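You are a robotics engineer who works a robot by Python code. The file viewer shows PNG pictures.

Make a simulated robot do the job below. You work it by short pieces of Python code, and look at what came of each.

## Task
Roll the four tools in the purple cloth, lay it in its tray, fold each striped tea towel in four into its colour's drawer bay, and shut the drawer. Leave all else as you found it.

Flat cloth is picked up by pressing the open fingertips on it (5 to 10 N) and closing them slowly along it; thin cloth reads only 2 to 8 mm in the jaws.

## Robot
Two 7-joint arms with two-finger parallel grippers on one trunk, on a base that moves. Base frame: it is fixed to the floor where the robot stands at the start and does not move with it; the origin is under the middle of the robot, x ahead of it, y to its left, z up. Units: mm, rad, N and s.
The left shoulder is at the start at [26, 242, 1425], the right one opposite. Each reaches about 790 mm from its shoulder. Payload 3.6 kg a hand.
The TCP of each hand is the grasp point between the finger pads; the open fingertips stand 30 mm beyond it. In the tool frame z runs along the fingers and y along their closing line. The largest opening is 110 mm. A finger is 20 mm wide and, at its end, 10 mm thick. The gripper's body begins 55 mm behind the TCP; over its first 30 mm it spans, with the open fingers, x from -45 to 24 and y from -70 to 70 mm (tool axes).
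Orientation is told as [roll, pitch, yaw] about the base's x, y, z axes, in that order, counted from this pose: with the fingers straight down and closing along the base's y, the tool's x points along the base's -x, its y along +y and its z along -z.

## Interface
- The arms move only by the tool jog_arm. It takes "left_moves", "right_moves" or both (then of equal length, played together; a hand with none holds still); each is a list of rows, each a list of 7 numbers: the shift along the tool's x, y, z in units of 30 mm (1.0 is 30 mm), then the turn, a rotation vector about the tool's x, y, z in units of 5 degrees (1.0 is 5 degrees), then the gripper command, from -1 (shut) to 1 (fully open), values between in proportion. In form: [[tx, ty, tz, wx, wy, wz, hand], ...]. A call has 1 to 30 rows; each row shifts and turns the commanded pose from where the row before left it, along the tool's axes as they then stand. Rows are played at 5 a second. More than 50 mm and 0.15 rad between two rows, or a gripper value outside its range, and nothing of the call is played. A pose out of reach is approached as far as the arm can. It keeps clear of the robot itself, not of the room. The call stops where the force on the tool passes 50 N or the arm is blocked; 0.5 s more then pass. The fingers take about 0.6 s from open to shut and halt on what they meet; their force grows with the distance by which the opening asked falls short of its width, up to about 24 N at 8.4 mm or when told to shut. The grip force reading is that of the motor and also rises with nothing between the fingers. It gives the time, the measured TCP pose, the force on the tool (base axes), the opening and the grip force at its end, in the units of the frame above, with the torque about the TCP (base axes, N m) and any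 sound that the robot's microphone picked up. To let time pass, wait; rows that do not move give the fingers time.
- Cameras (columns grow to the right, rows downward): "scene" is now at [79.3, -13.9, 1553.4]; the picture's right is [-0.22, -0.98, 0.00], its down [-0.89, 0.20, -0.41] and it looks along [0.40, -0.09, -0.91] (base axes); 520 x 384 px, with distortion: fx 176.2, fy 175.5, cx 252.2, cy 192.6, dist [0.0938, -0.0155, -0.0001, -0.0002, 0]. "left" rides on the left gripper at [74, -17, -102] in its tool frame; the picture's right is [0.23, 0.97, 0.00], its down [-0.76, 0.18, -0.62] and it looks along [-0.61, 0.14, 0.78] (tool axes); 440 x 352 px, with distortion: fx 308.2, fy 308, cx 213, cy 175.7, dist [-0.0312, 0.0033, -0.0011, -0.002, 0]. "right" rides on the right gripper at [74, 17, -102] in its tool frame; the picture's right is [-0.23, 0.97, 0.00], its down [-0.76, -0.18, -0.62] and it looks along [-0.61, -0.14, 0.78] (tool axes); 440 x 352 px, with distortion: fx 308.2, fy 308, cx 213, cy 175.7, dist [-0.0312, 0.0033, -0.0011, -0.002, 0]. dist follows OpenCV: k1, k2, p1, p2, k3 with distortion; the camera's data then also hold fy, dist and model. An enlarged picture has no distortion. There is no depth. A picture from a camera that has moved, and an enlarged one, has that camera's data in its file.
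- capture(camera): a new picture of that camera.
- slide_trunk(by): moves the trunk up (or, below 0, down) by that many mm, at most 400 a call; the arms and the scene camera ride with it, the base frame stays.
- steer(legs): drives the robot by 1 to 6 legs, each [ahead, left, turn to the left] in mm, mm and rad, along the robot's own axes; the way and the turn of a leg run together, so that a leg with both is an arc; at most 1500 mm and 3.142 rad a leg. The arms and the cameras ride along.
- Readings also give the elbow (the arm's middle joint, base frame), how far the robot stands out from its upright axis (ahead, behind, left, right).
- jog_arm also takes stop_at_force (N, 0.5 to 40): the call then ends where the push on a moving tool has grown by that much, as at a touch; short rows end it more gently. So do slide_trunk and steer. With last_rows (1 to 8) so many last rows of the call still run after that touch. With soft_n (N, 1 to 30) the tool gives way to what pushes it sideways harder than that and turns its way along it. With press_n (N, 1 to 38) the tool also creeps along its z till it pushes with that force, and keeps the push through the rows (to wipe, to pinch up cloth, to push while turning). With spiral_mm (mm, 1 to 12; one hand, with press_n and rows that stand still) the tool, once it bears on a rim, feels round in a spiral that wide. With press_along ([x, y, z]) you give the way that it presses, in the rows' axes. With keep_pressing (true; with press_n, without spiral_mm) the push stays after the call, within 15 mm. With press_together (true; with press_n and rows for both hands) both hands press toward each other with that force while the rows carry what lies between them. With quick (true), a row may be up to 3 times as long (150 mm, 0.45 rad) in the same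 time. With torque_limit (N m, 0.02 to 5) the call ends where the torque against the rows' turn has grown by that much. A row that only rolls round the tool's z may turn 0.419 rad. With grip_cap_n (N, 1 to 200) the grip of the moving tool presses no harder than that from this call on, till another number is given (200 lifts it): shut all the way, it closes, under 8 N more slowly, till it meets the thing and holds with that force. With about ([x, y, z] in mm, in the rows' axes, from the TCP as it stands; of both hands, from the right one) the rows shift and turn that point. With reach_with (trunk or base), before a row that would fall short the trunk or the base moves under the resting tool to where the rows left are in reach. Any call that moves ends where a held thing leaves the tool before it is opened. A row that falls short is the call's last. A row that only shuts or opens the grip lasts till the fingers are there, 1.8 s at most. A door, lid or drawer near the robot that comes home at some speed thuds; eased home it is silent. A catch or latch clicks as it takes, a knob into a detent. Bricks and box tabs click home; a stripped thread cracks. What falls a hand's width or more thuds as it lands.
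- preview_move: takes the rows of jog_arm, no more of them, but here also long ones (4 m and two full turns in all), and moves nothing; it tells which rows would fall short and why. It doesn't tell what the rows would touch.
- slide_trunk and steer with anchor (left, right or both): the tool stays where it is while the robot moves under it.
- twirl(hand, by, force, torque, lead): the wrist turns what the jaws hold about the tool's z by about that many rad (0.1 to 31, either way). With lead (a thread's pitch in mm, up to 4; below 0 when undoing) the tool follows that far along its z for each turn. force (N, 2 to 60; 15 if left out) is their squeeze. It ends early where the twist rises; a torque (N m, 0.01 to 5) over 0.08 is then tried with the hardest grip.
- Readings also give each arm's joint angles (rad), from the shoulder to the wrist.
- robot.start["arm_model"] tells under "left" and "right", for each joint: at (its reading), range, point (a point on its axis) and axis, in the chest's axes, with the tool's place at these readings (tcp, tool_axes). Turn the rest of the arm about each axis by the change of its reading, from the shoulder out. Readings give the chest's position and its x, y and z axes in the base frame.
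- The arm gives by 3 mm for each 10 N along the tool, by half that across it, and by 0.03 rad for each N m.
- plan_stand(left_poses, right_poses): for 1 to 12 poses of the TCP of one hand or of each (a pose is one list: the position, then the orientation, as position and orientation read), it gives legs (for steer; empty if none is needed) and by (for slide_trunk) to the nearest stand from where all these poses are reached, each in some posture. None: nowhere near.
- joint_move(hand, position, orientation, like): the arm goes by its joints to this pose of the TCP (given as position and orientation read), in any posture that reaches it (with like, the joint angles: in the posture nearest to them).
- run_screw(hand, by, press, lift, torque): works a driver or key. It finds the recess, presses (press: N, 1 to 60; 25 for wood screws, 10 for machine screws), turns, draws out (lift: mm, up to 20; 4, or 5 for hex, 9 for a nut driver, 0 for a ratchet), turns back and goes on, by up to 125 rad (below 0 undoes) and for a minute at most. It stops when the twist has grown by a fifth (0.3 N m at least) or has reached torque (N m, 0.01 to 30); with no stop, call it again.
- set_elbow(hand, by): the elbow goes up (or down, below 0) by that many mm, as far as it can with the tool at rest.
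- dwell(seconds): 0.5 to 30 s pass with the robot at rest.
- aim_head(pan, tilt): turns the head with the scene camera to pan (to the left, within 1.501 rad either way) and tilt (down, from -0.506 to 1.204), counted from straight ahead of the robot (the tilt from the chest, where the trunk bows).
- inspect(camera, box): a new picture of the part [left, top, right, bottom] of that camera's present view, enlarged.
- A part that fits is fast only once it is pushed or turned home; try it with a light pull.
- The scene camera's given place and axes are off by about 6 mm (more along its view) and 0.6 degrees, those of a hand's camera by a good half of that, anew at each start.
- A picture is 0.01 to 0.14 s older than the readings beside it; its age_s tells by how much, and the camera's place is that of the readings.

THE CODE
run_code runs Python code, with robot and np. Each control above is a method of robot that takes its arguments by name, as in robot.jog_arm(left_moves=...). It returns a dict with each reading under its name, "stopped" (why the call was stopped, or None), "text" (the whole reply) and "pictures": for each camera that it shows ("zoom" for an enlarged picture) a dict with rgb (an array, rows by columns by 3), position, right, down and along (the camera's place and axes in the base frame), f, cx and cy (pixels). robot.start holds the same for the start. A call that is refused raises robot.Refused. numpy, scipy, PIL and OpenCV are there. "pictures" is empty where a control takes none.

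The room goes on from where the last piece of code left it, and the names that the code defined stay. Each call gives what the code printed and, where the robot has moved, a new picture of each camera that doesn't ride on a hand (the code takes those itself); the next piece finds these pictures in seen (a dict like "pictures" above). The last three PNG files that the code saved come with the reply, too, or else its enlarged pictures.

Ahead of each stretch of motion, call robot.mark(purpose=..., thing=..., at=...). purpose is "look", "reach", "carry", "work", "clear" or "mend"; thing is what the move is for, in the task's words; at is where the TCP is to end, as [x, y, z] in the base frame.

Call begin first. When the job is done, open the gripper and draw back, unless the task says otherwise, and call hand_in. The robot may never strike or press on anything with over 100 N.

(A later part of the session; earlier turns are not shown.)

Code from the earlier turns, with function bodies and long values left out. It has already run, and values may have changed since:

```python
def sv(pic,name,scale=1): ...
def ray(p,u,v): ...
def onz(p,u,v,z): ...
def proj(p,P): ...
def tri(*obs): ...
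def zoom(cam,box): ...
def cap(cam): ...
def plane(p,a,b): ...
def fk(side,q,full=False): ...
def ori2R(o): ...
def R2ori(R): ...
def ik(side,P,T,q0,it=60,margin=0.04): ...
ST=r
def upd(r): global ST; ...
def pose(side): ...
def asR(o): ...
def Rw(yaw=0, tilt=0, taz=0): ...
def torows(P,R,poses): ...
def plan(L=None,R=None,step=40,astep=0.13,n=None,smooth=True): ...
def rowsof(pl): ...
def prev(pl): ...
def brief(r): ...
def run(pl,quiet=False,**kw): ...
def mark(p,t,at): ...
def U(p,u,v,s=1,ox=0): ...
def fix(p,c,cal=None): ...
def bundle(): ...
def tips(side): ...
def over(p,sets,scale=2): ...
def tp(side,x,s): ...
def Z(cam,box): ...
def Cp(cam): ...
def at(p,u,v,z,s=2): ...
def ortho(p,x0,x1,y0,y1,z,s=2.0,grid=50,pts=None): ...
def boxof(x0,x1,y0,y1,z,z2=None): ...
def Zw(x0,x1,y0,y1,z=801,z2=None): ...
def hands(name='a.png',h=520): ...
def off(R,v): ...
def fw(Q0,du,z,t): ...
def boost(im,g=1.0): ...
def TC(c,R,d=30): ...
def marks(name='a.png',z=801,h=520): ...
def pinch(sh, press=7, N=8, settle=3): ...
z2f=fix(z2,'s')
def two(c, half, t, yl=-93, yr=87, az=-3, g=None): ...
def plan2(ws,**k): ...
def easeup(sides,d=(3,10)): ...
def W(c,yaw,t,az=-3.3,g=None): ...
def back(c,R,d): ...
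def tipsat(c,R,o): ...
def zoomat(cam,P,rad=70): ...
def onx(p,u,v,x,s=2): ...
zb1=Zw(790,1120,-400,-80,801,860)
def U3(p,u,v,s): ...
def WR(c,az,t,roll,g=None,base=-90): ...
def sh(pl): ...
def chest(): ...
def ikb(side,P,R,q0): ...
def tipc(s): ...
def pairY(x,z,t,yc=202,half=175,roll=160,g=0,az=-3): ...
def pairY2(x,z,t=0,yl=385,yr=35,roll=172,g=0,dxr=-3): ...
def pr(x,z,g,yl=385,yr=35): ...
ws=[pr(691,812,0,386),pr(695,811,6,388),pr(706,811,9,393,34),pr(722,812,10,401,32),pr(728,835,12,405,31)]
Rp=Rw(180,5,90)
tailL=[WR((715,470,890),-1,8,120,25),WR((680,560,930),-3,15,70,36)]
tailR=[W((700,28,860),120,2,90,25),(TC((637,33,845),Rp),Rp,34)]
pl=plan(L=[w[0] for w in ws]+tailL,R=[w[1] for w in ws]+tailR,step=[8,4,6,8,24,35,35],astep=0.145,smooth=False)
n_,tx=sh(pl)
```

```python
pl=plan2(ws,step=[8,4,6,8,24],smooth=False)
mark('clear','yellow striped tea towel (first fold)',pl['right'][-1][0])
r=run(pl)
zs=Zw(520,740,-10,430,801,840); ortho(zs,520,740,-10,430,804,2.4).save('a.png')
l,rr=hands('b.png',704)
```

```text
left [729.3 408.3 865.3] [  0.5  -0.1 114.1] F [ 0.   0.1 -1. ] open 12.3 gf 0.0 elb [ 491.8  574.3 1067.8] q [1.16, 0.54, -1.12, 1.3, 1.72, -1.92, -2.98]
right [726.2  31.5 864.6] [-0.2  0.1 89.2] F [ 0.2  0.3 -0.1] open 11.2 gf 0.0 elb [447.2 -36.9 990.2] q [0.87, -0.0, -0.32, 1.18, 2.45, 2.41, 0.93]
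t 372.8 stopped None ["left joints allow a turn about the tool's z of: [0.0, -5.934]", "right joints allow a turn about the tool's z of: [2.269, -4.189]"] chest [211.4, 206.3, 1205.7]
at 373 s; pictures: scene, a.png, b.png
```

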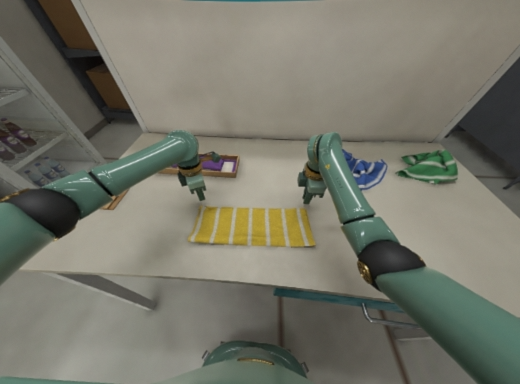

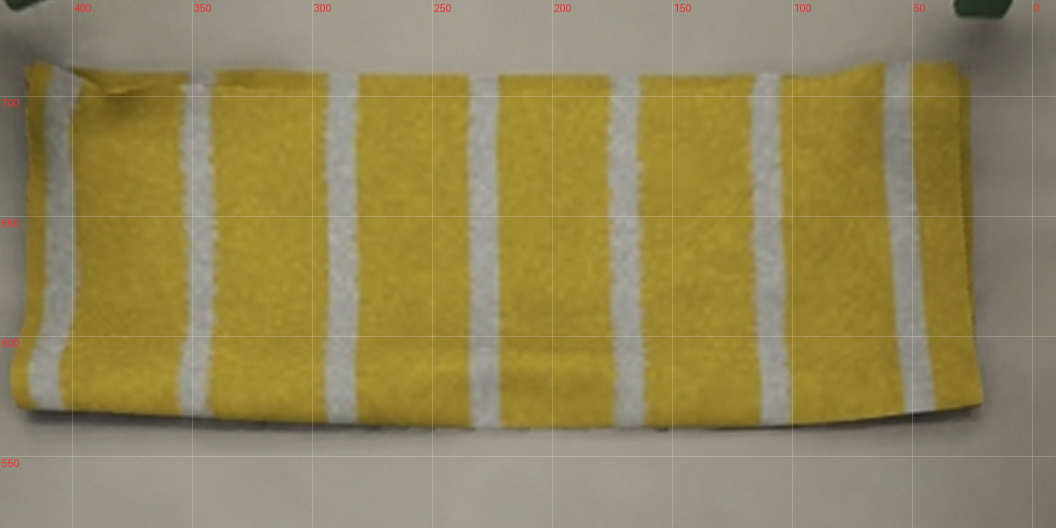

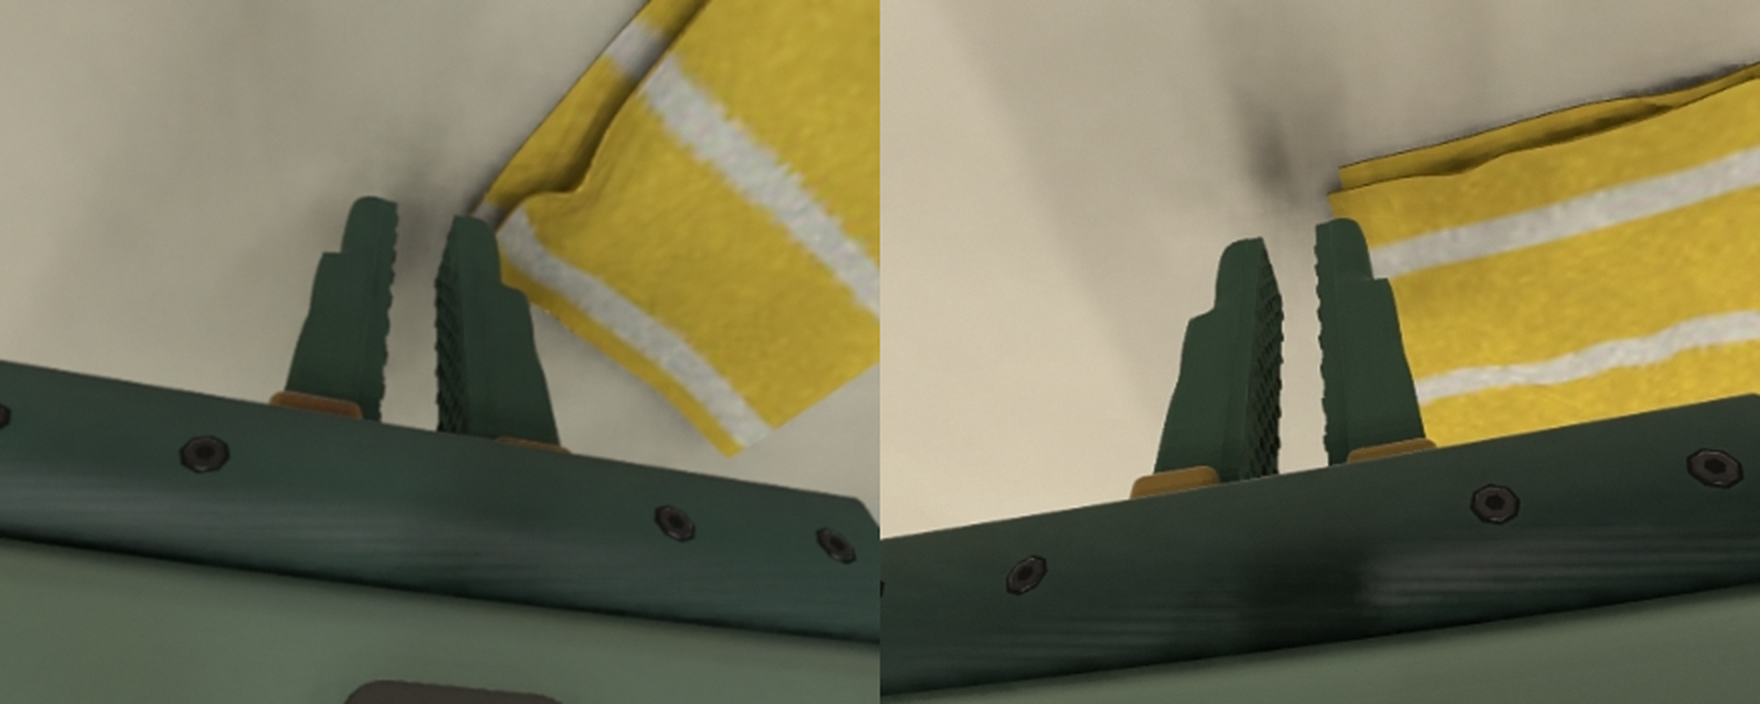

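```python
Rp=Rw(180,5,90)
pl=plan(L=[WR((715,470,885),-1,6,118,25),WR((680,560,920),-3,12,68,34)],R=[W((690,32,852),135,2,90,25),(TC((640,39,830),Rp),Rp,34)],step=35,astep=0.145)
print(sh(pl))
mark('reach','yellow striped tea towel (end of the strip)',TC((640,39,805),Rp))
r=run(pl)
def mk(side,c,R,o,name='a.png',rad=90):
    h=zoomat(side,c,rad);over(h,[(h,tipsat(c,R,o),'red')]).save(name);return h
h=mk('right',np.array([640,39,802.5]),Rp,34)
```

```text
(12, 'every row is in reach')
left [673.7 561.9 948.6] [   4.6   11.2 -160.9] F [0.9 0.1 0. ] open 36.8 gf 0.1 elb [ 385.3  712.6 1131.8] q [1.1, 1.14, -1.03, 1.81, 1.75, -1.73, -1.63]
right [639.4  36.  860.1] [ -5.1  -0.5 180. ] F [ 0.1  0.  -0.8] open 34.4 gf 0.1 elb [ 398.  -103.1  953.5] q [0.67, 0.23, -0.5, 1.63, 2.68, 2.56, -0.48]
t 375.8 stopped None ["left joints allow a turn about the tool's z of: [1.396, -4.538]", "right joints allow a turn about the tool's z of: [4.014, -2.618]"] chest [211.6, 206.4, 1205.8]
at 376 s; pictures: scene, a.png
```

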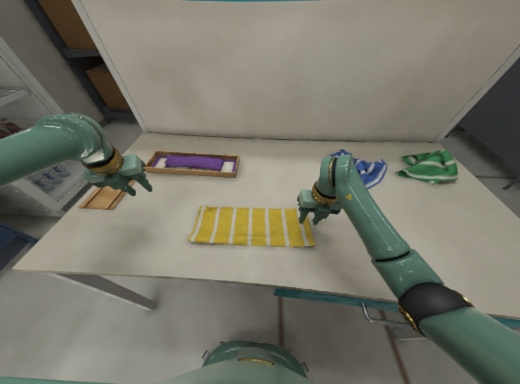

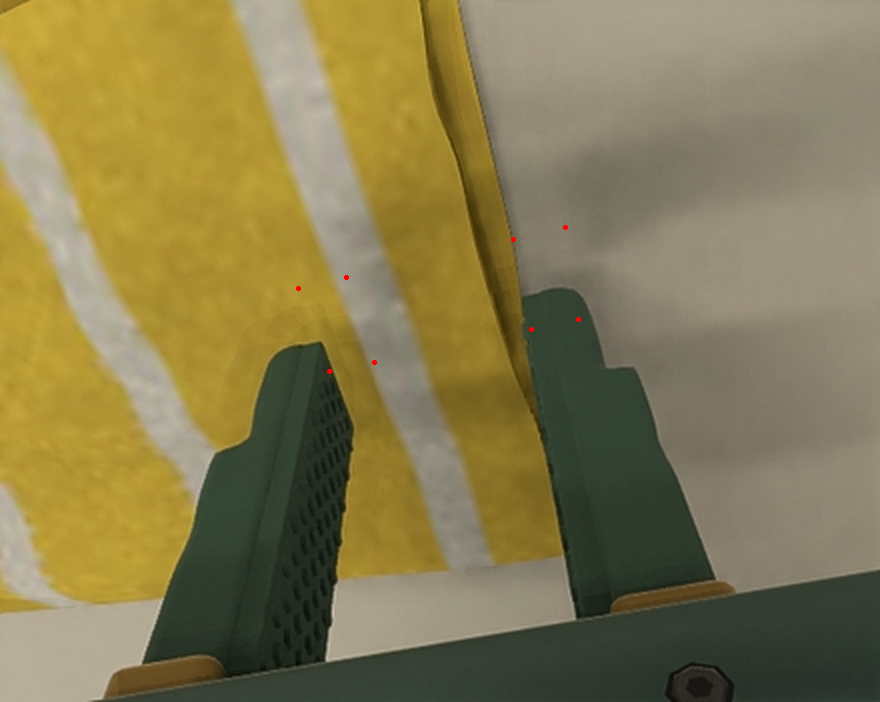

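```python
r=run(plan(R=[(TC((640,37,804.5),Rp),Rp,36)],step=12),quiet=True,grip_cap_n=200)
mark('work','yellow striped tea towel (pinch both layers)',TC((640,53,803),Rp))
r=pinch({'right':-16},press=6.5)
r=easeup(['right'],(3,16))
h=zoomat('right',tipc('right'),80);sv(h,'a.png',2)
zs=Zw(560,720,-10,160,801,840);sv(zs,'b.png',2)
```

```text
left [672.7 560.7 948. ] [   4.5   11.2 -161. ] F [0.7 0.6 0.5] open 33.3 gf 0.0 elb [ 385.3  712.6 1131.8] q [1.1, 1.14, -1.03, 1.81, 1.75, -1.73, -1.63]
right [640.7  49.9 832.6] [ -4.9   0.2 179.7] F [-0.1 -2.3  5.9] open 6.5 gf 7.1 elb [383.7 -73.4 937.5] q [0.61, 0.14, -0.44, 1.58, 2.6, 2.46, -0.49]
t 380.1 stopped None ["right joints allow a turn about the tool's z of: [1.92, -2.618]"] chest [209.1, 206.5, 1206.8]
left [672.8 561.2 948.6] [   4.5   11.2 -161. ] F [-0.4  0.9 -0.1] open 33.3 gf 0.0 elb [ 385.3  712.6 1131.8] q [1.1, 1.14, -1.03, 1.81, 1.75, -1.73, -1.63]
right [639.1  49.8 845.4] [ -4.9   0.2 179.7] F [0.2 0.6 0.2] open 2.5 gf 23.5 elb [390.8 -80.3 943. ] q [0.63, 0.16, -0.47, 1.61, 2.6, 2.53, -0.5]
t 381.8 stopped None ["right joints allow a turn about the tool's z of: [2.094, -2.618]"] chest [210.6, 207.4, 1205.6]
at 382 s; pictures: scene, a.png, b.png
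```

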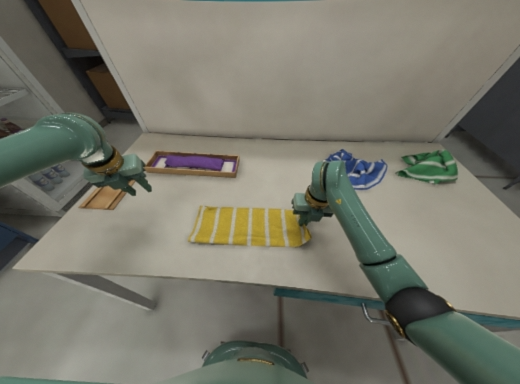

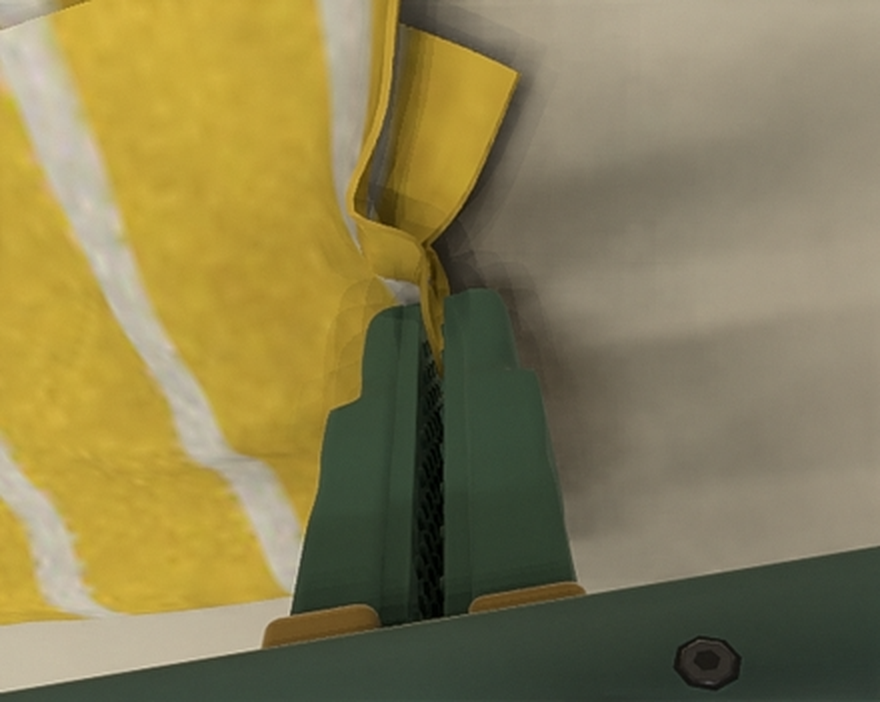

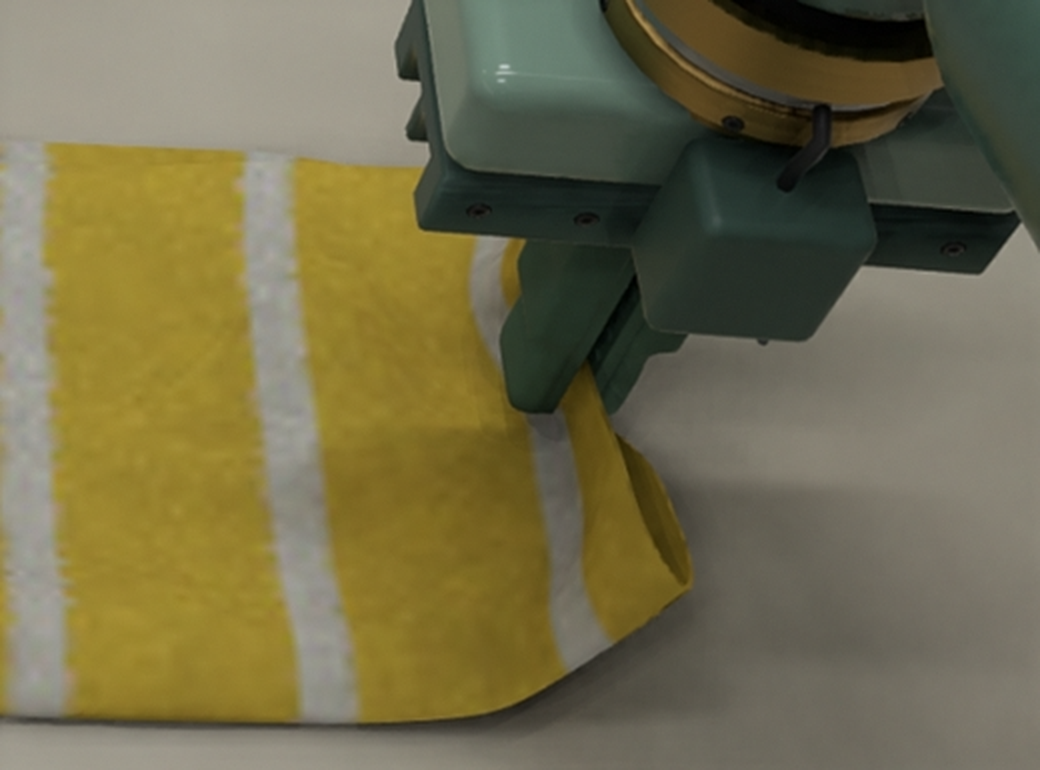

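```python
def arc(pts,x,yaw,t0,t1,az=90):
    n=len(pts);return [W((x,y_,z_),yaw,t0+(t1-t0)*(i+1)/n,az,0) for i,(y_,z_) in enumerate(pts)]
ptsF=[(85,895),(165,950),(260,948),(340,895),(380,840),(390,822)]
for t1 in (0,10):
    pl=plan(R=arc(ptsF,639,180,5,t1),step=24);print(t1,sh(pl))
```

```text
0 (22, 'right hand would fall short: row 18, 19, 20, 21, 22 (row 18: joint 2, 5 at its end; short by 12.0 mm and 0.0 rad; no clear posture reaches the last pose from here; it does with the base 71.0 mm ahead and 71.0 to the left; it does with the tool turned by [0.367, -0.367, 0.0] rad about the base axes)')
10 (21, 'right hand would fall short: row 18, 19, 20, 21 (row 18: joint 2, 5 at its end; short by 17.0 mm and 0.0 rad; the last pose is in reach with the trunk moved by -100.0 mm)')
at 382 s; pictures: scene
```

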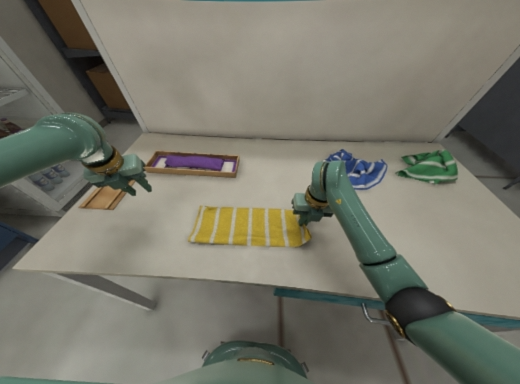

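```python
mark('work','yellow striped tea towel (second fold)',(639,390,852))
r=run(plan(R=arc([(80,890),(150,945)],639,180,5,3),step=24),quiet=True)
r=upd(robot.steer(legs=[[0,130,0]]));print(r['robot x, y, heading'],tipc('right'),r['stopped'])
pl=plan(R=arc([(340,895),(378,845),(385,830)],639,180,3,0),step=22);n_,tx=sh(pl);print(tx)
if 'every' in tx: r=run(pl)
h=zoomat('right',tipc('right'),110);sv(h,'a.png',2)
zs=Zw(530,740,190,450,801,850);sv(zs,'b.png',2)
```

```text
[165.8, 341.7, -0.045] [646.6 285.4 945.4] None
every row is in reach
left [679.8 690.5 948.3] [   4.5   11.2 -161. ] F [ 0.6 -1.2  1.1] open 33.3 gf 0.3 elb [ 394.7  847.2 1128.3] q [1.1, 1.14, -1.03, 1.81, 1.75, -1.73, -1.63]
right [637.9 382.6 859.1] [   0.1    0.2 -179.7] F [ 0.4 -0.7  0.3] open 2.5 gf 24.2 elb [433.7 189.5 987.9] q [0.81, -0.27, -0.74, 1.22, 2.51, 2.4, -0.14]
t 388.2 stopped None ["right joints allow a turn about the tool's z of: [0.349, -2.967]"] chest [215.0, 339.0, 1205.2]
at 388 s; pictures: scene, a.png, b.png
```

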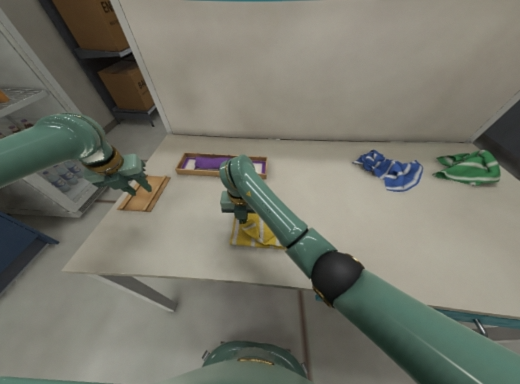

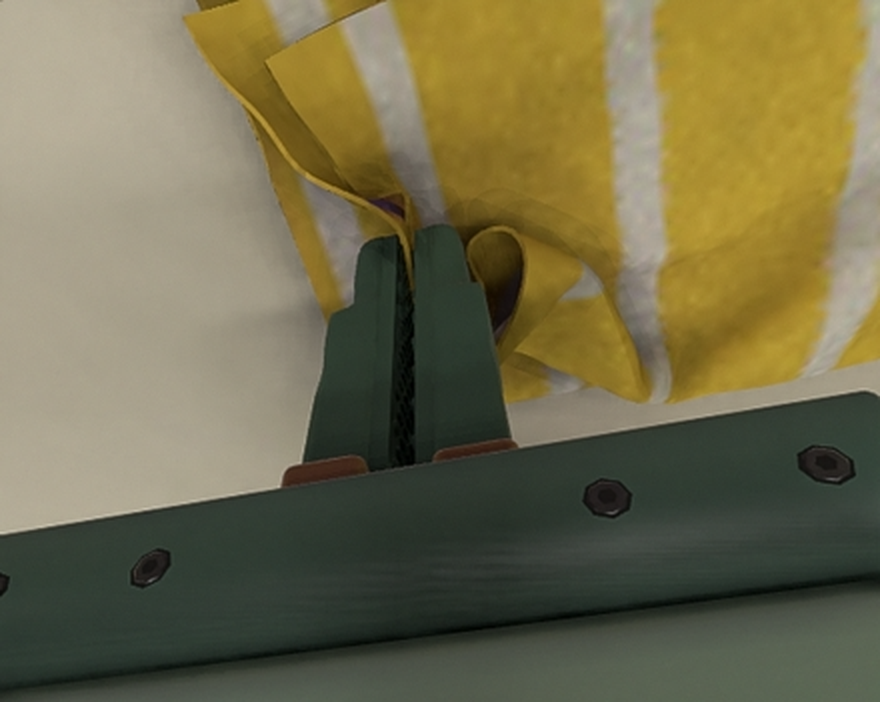

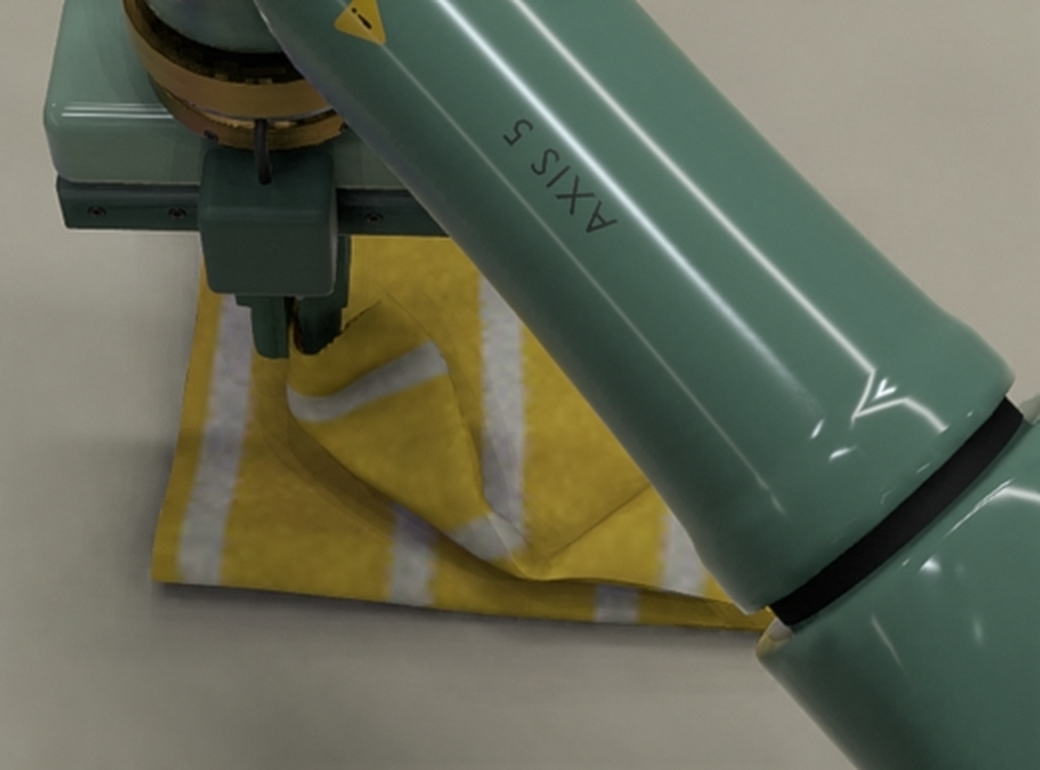

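```python
ws=[W((638,393,820),170,0,90,0),W((637,398,818),166,0,90,7),W((635,410,817),166,0,90,11),W((632,428,817),166,0,90,12),W((632,436,850),170,0,90,12)]
pl=plan(R=ws,step=[7,4,6,8,24],smooth=False);n_,tx=sh(pl);print(tx)
if 'every' in tx:
    mark('clear','yellow striped tea towel (second fold)',pl['right'][-1][0])
    r=run(pl)
h=zoomat('right',(620,370,810),130);sv(h,'a.png',2)
zs=Zw(530,740,190,450,801,850);sv(zs,'b.png',2)
```

```text
every row is in reach
left [679.8 690.7 948.2] [   4.5   11.2 -161. ] F [ 0.7  0.3 -0.2] open 33.3 gf 0.1 elb [ 394.7  847.2 1128.3] q [1.1, 1.14, -1.03, 1.81, 1.75, -1.73, -1.63]
right [633.3 435.3 881.2] [  0.1   0.1 169.6] F [ 0.1 -0.3  0.2] open 11.7 gf 0.2 elb [ 446.8  222.7 1023.6] q [0.94, -0.37, -0.84, 1.05, 2.67, 2.32, 0.22]
t 391.5 stopped None ["right joints allow a turn about the tool's z of: [0.349, -3.316]"] chest [215.0, 339.2, 1205.2]
at 392 s; pictures: scene, a.png, b.png
```

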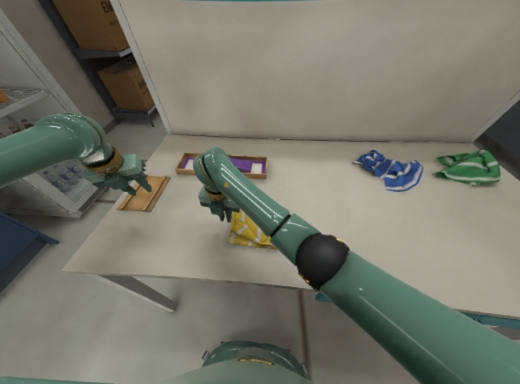

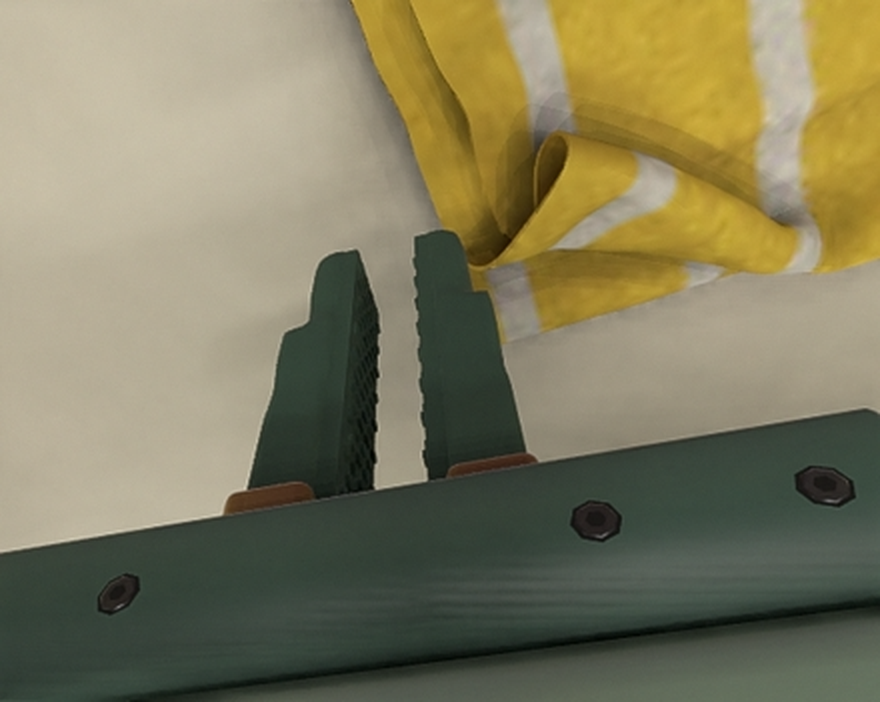

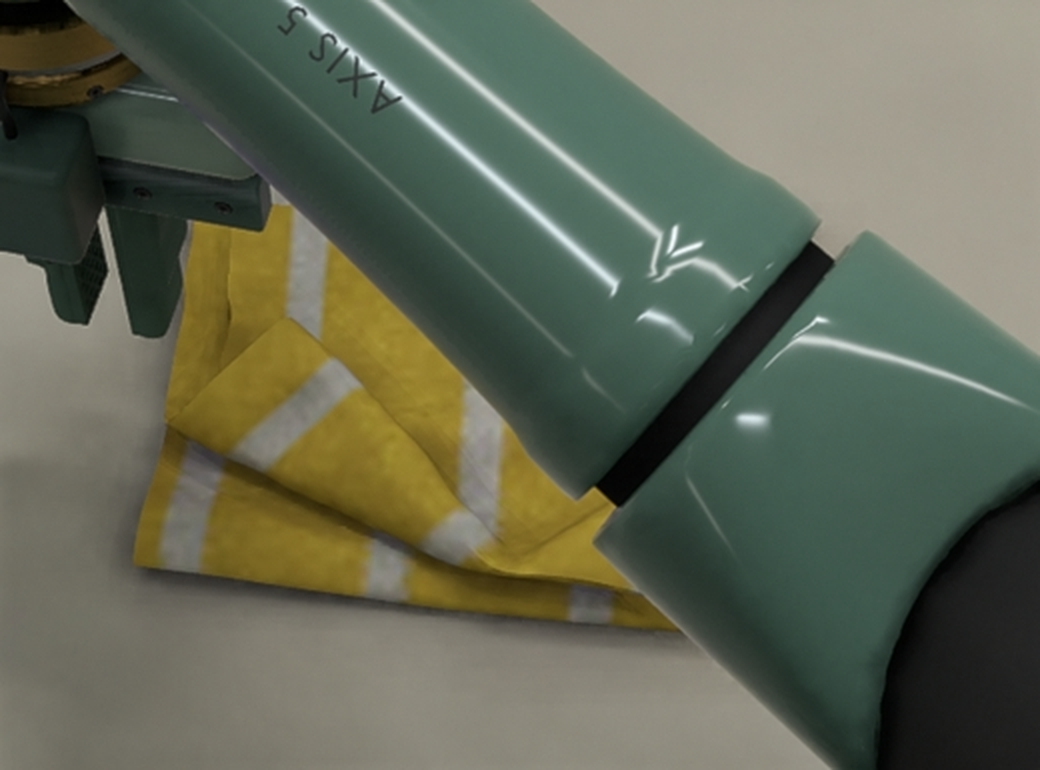

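```python
print('tip',tri(U(zs,288,318,2),U(h,563,132,2)))
print('stripe',tri(U(zs,358,383,2),U(h,675,175,2)))
print('crease out',tri(U(zs,168,422,2),U(h,480,267,2)))
print('crease in',tri(U(zs,490,570,2),U(h,815,268,2)))
print('bottom corner',tri(U(zs,135,566,2),U(h,503,342,2)))
print(at(zs,228,300,808),at(zs,185,300,803))
```

```text
tip (array([642.8, 388.1, 829.1]), [0.8, 0.8])
stripe (array([621.3, 365.5, 829. ]), [0.9, 0.9])
crease out (array([611.1, 420.3, 820.2]), [2.3, 2.3])
crease in (array([569. , 327.1, 816.8]), [0.5, 0.5])
bottom corner (array([571.8, 425.4, 806.4]), [3.7, 3.7])
[661.7 410.7 808. ] [664.4 425.2 803. ]
at 392 s; pictures: none, as the robot has not moved
```

```python
ws=[W((664,392,848),162,0,90,2),W((666,374,830),158,0,90,0),W((659,376,817),157,0,90,0),W((625,392,818),157,0,90,0),W((595,405,824),157,0,90,0),W((560,421,828),157,0,90,0),W((552,415,865),157,0,90,0)]
pl=plan(R=ws,step=[25,20,14,12,12,14,25],smooth=False);n_,tx=sh(pl);print(n_,tx)
if 'every' in tx:
    mark('mend','yellow striped tea towel (brush the turned-back corner flat)',pl['right'][-2][0])
    r=run(pl)
    h=Cp('right');sv(h,'a.png',2)
    zs=Zw(530,740,190,450,801,850);sv(zs,'b.png',2)
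```

```text
19 every row is in reach
left [679.8 690.8 948.2] [   4.5   11.2 -161. ] F [0.7 0.9 0.7] open 33.3 gf 0.1 elb [ 394.7  847.2 1128.3] q [1.1, 1.14, -1.03, 1.81, 1.75, -1.73, -1.63]
right [551.7 414.9 892.9] [ -0.2  -0.2 157.6] F [ 0.2  0.7 -0.1] open 0.2 gf 18.6 elb [429.8 173.8 980.2] q [0.81, -0.2, -1.01, 1.54, 2.49, 2.73, 0.37]
t 395.9 stopped None ["right joints allow a turn about the tool's z of: [2.793, -3.665]"] chest [214.9, 339.2, 1205.5]
at 396 s; pictures: scene, a.png, b.png
```

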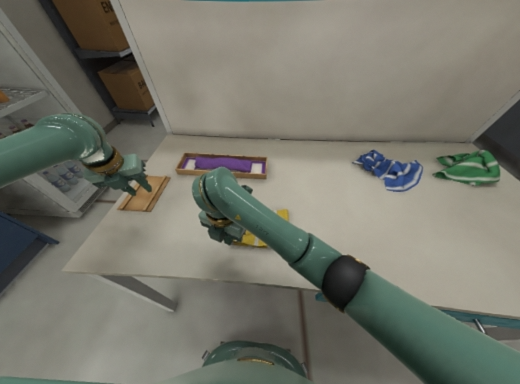

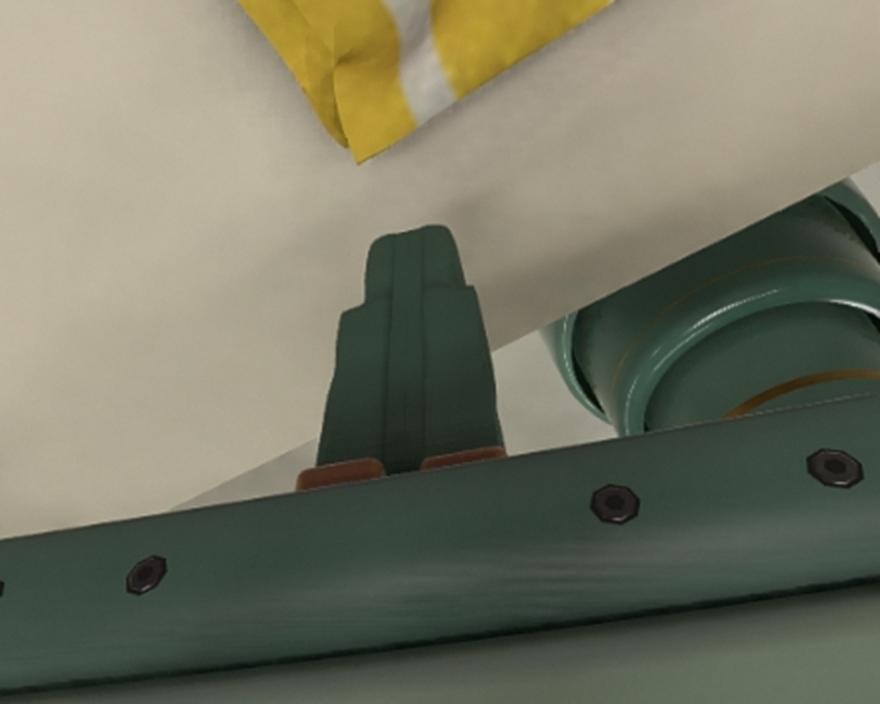

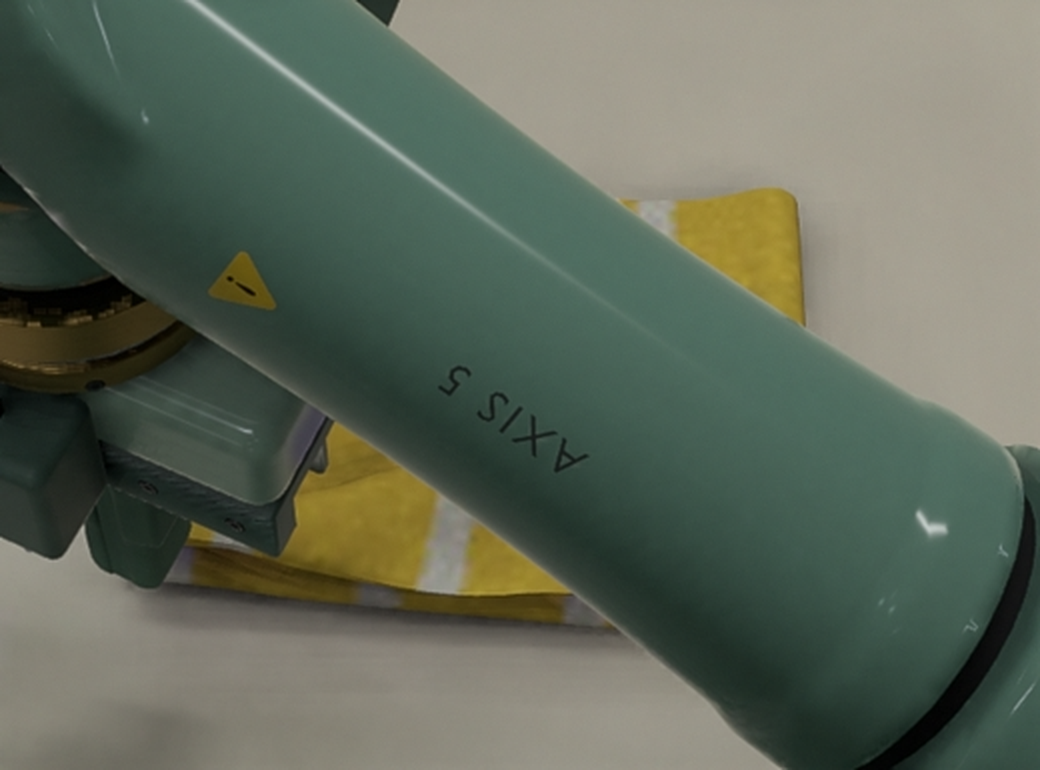

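```python
def B2W(p):
    x,y,h_=ST['robot x, y, heading'];c,s=np.cos(h_),np.sin(h_);return np.array([x+c*p[0]-s*p[1],y+s*p[0]+c*p[1],p[2]])
def leg_to(x,y,hd=-0.05):
    x0,y0,h_=ST['robot x, y, heading'];c,s=np.cos(h_),np.sin(h_);dx,dy=x-x0,y-y0
    return [round(c*dx+s*dy),round(-s*dx+c*dy),round(hd-h_,3)]
pl=plan(L=[WR(B2W((560,220,915)),-3,22,0,32)],R=[W(B2W((470,-190,900)),110,5,0,32)],step=35,astep=0.13)
n_,tx=sh(pl);print(n_,tx)
if 'every' in tx:
    mark('reach','blue striped tea towel',(818,-164,880))
    r=run(pl,quiet=True)
    zy4=Zw(530,740,190,450,801,850);ortho(zy4,530,740,190,450,812,3).save('a.png')
    r=upd(robot.steer(legs=[leg_to(285,-150)]));brief(r);print(r['robot x, y, heading'])
    zb2=Zw(790,1110,-380,-60,801,860);sv(zb2,'b.png',2)
```

```text
10 every row is in reach
left [843.9  34.  943.3] [ 22.   -0.1 -93. ] F [ 0.6 -0.1 -0.3] open 32.7 gf 0.0 elb [ 590.8  261.9 1095.4] q [1.18, 0.76, -1.14, 1.81, 1.46, -1.77, -0.09]
right [ 742.8 -370.9  932.5] [ -4.6   1.7 109.5] F [0.2 0.  0.5] open 32.2 gf 0.0 elb [ 525.8 -537.2  989.3] q [0.77, 0.45, -0.6, 1.92, 2.58, 2.88, 0.66]
t 402.0 stopped None [] chest [334.7, -164.1, 1207.7]
[288.1, -157.5, -0.042]
at 402 s; pictures: scene, a.png, b.png
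```

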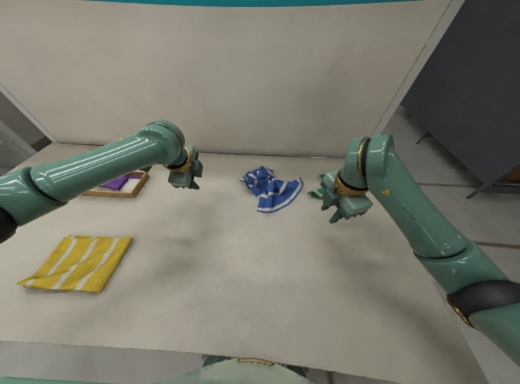

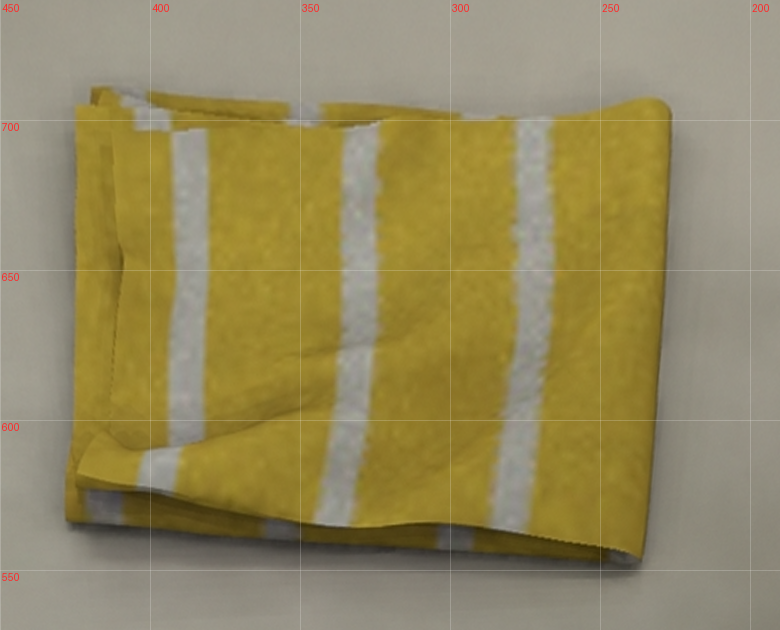

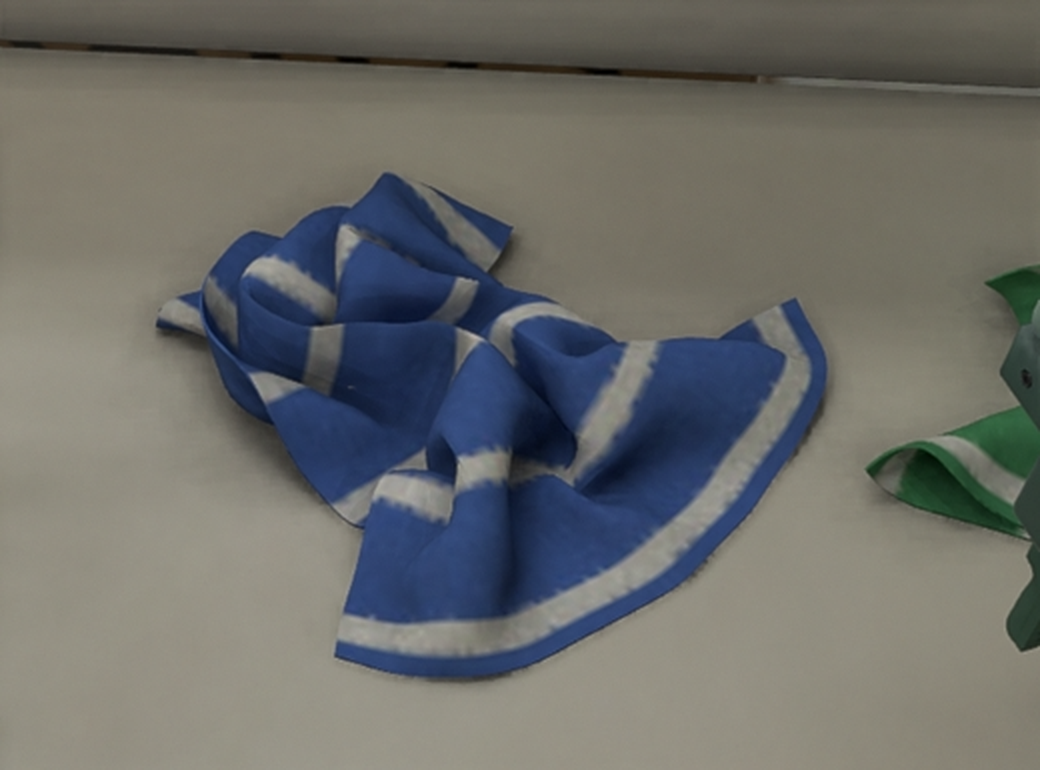

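```python
zL=Zw(960,1060,-160,-70,801,830);sv(zL,'a.png',2)
print('N',at(zb2,335,657,801),'R',at(zb2,795,298,801))
print('Bk',tri(U(zb2,513,227,2),U(zb1,337,268,2)))
print('Lc',tri(U(zb2,158,322,2),U(zb1,76,333,2)),at(zb2,158,330,801))
sv(z2f,'b.png',2)
zl=zoomat('left',(990,-120,810),110);sv(zl,'c.png',2)
```

```text
N [ 821.2 -164.1  801. ] R [1004.1 -348.4  801. ]
Bk (array([1035.8, -234.5,  808.1]), [0.3, 0.3])
Lc (array([987.7, -88.9, 799.6]), [2.1, 2.1]) [978.8 -89.9 801. ]
at 402 s; pictures: a.png, b.png, c.png
```

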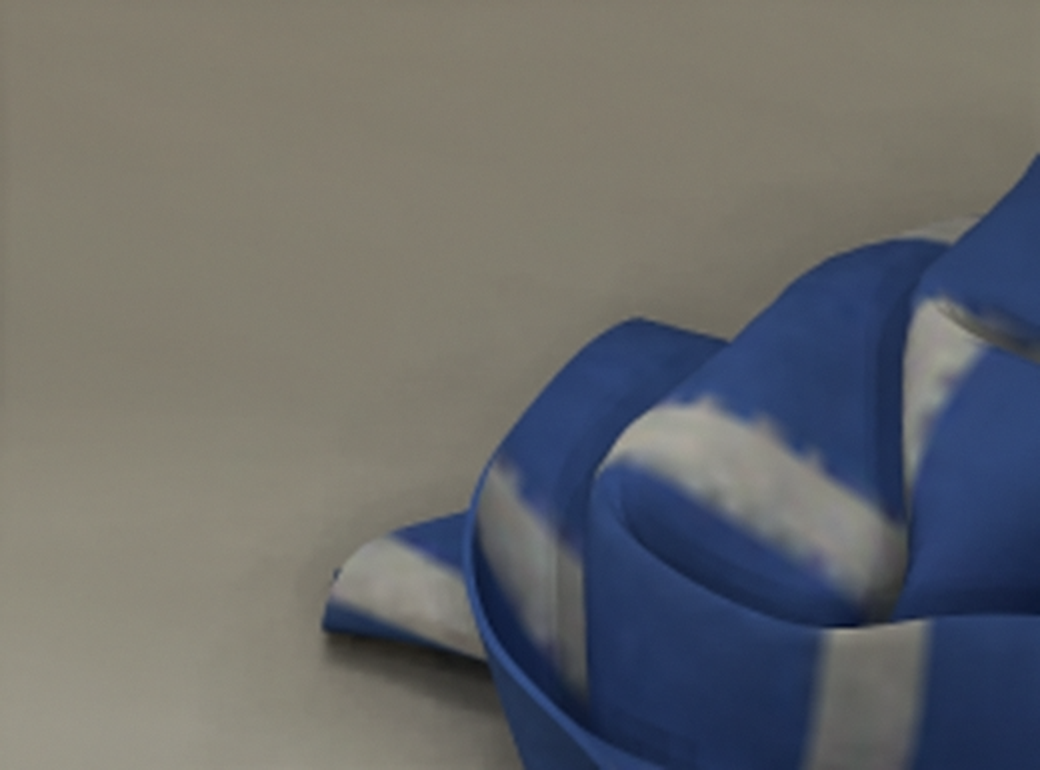

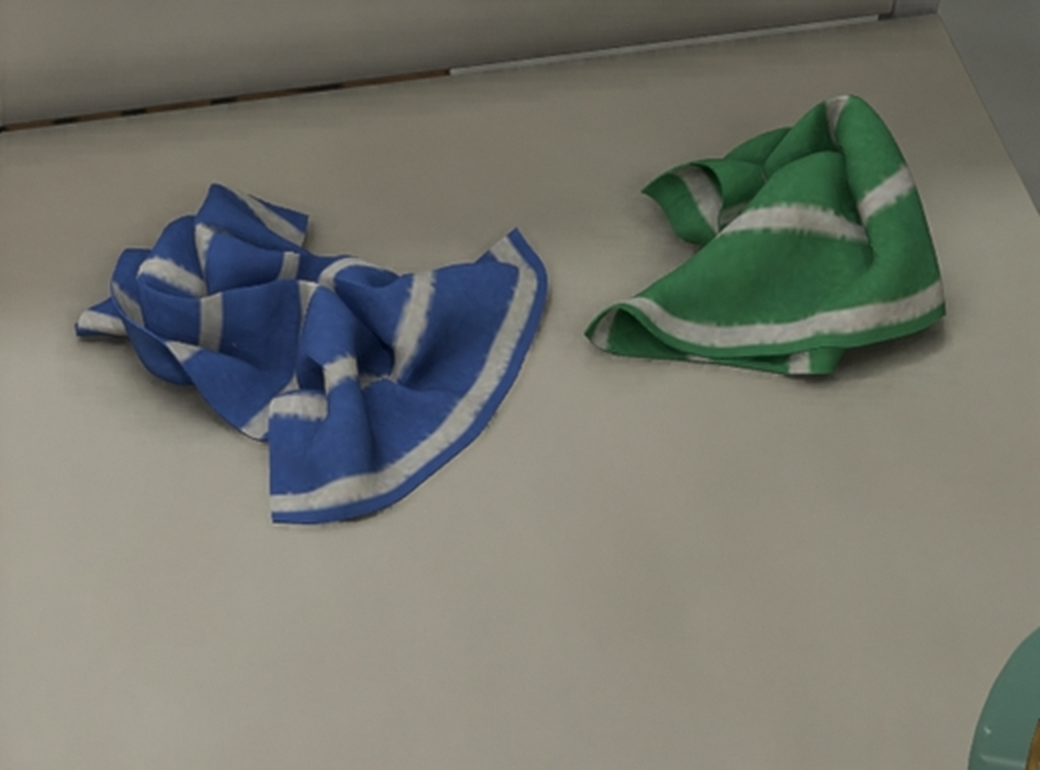

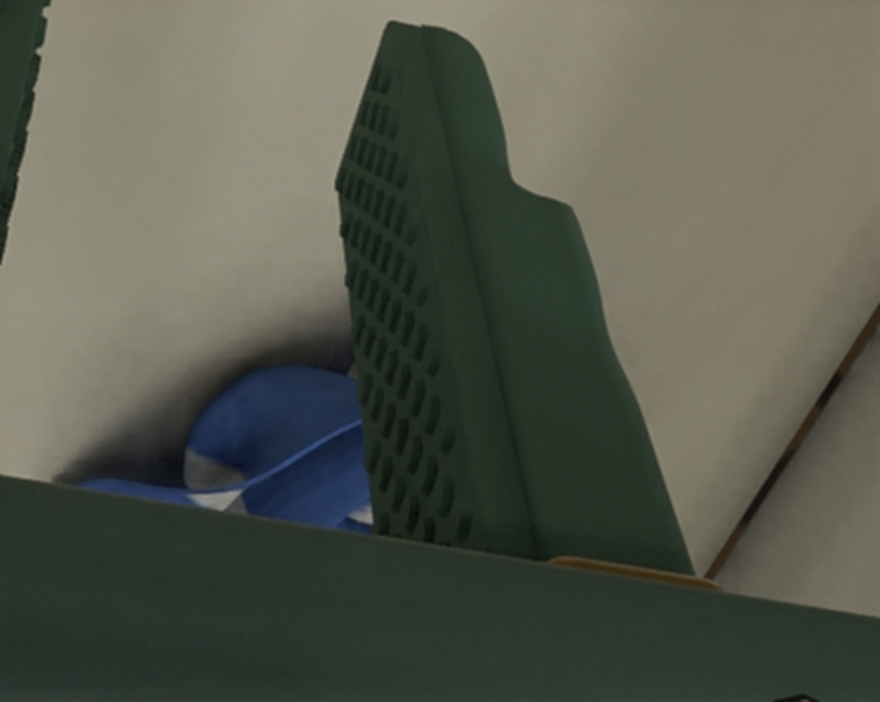

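```python
print(at(zb2,345,610,801),at(zb2,375,490,806))
RN=Rw(-5,3,-95);cN=np.array([831.5,-174,802.])
pl=plan(R=[W((800,-270,875),50,3,-50,31),(TC(cN+[0,0,30],RN),RN,30)],L=[W((820,45,920),-75,33,-25,38),W((785,55,925),-56,44,-48,44)],step=35,astep=0.145)
n_,tx=sh(pl);print(n_,tx)
print(sh(plan(R=[W((800,-270,875),50,3,-50,31),(TC(cN+[0,0,30],RN),RN,30),(TC(cN,RN),RN,30),W((835,-185,900),15,10,0,0),W((860,-160,1080),75,45,15,0),W((895,-115,1230),118,73,28,0)],step=45,astep=0.145)))
```

```text
[ 841.4 -167.3  801. ] [ 893.  -177.5  806. ]
15 every row is in reach
(34, 'every row is in reach')
at 402 s; pictures: scene
```

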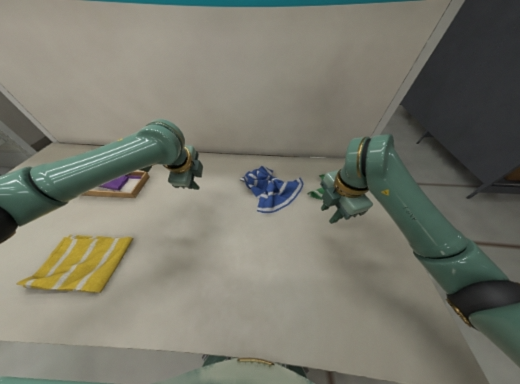

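```python
RN=Rw(-9,3,-99);cN=np.array([831,-174.5,802.])
pl=plan(R=[W((800,-270,875),50,3,-50,31),(TC(cN+[0,0,28],RN),RN,30)],L=[W((820,45,920),-75,33,-25,38),W((785,55,925),-56,44,-48,44)],step=35,astep=0.145)
mark('reach','blue striped tea towel (near corner)',TC(cN,RN))
r=run(pl)
h=mk('right',cN,RN,30)
```

```text
left [771.5  72.9 946. ] [  7.8 -43.6 -59.4] F [ 0.  -0.6 -0.9] open 44.7 gf 0.1 elb [ 465.7  357.4 1109.6] q [0.73, 1.23, -0.87, 2.1, 1.45, -0.86, 0.05]
right [ 829.5 -172.3  860. ] [-3.   0.1 -9.2] F [ 0.1  0.2 -0.4] open 30.2 gf 0.1 elb [ 566.3 -285.  1021.2] q [0.92, -0.41, -0.28, 0.9, 2.22, 2.25, 2.91]
t 406.6 stopped None ["left joints allow a turn about the tool's z of: [2.967, -2.967]", "right joints allow a turn about the tool's z of: [0.0, -6.109]"] chest [334.3, -162.6, 1206.2]
at 407 s; pictures: scene, a.png
```

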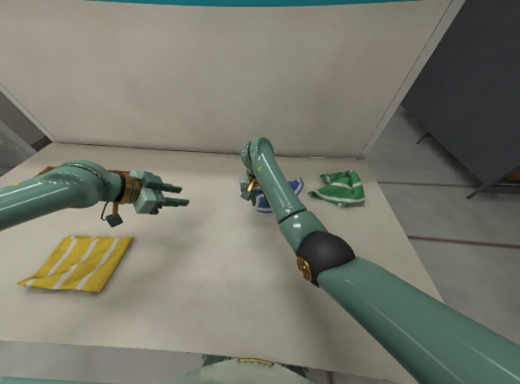

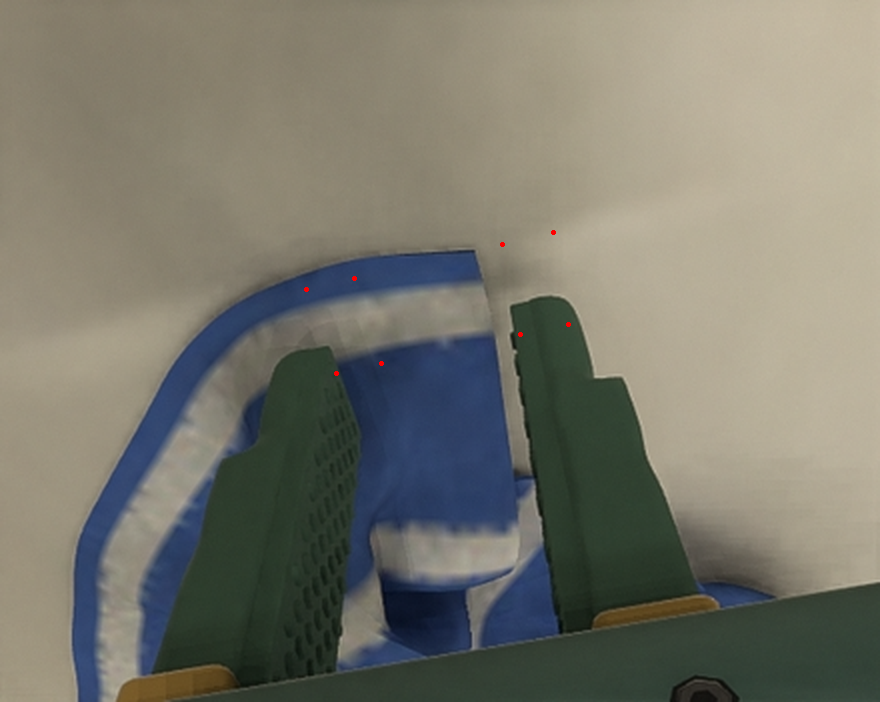

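```python
r=run(plan(R=[(TC(cN+[2,-1,2],RN),RN,30)],step=13),quiet=True)
mark('work','blue striped tea towel (pinch the corner)',TC(cN+[0,-13,0],RN))
r=pinch({'right':-13},press=6.5)
r=easeup(['right'],(3,14))
h=zoomat('right',tipc('right'),70);sv(h,'a.png',2)
```

```text
left [769.9  72.1 946.3] [  7.8 -43.5 -59.3] F [0.7 0.2 0.2] open 44.7 gf 0.1 elb [ 464.   362.5 1110.4] q [0.73, 1.23, -0.87, 2.1, 1.45, -0.86, 0.05]
right [ 831.5 -186.3  831.2] [-2.8 -0.1 -8.8] F [1.2 1.  5.2] open 1.7 gf 23.7 elb [ 565.7 -291.6 1013.3] q [0.89, -0.38, -0.26, 0.86, 2.28, 2.12, 2.96]
t 411.0 stopped None ["right joints allow a turn about the tool's z of: [0.0, -6.109]"] chest [333.8, -161.9, 1207.0]
left [770.2  72.1 946.2] [  7.8 -43.5 -59.3] F [0.8 0.  0.5] open 44.7 gf 0.0 elb [ 464.   362.5 1110.4] q [0.73, 1.23, -0.87, 2.1, 1.45, -0.86, 0.05]
right [ 831.1 -186.8  842.5] [-2.9 -0.1 -8.7] F [-0.3  0.8  0. ] open 1.7 gf 23.4 elb [ 565.8 -290.6 1012.5] q [0.89, -0.38, -0.27, 0.9, 2.25, 2.19, 2.92]
t 412.8 stopped None ["right joints allow a turn about the tool's z of: [0.0, -6.109]"] chest [334.4, -162.1, 1206.1]
at 413 s; pictures: scene, a.png
```

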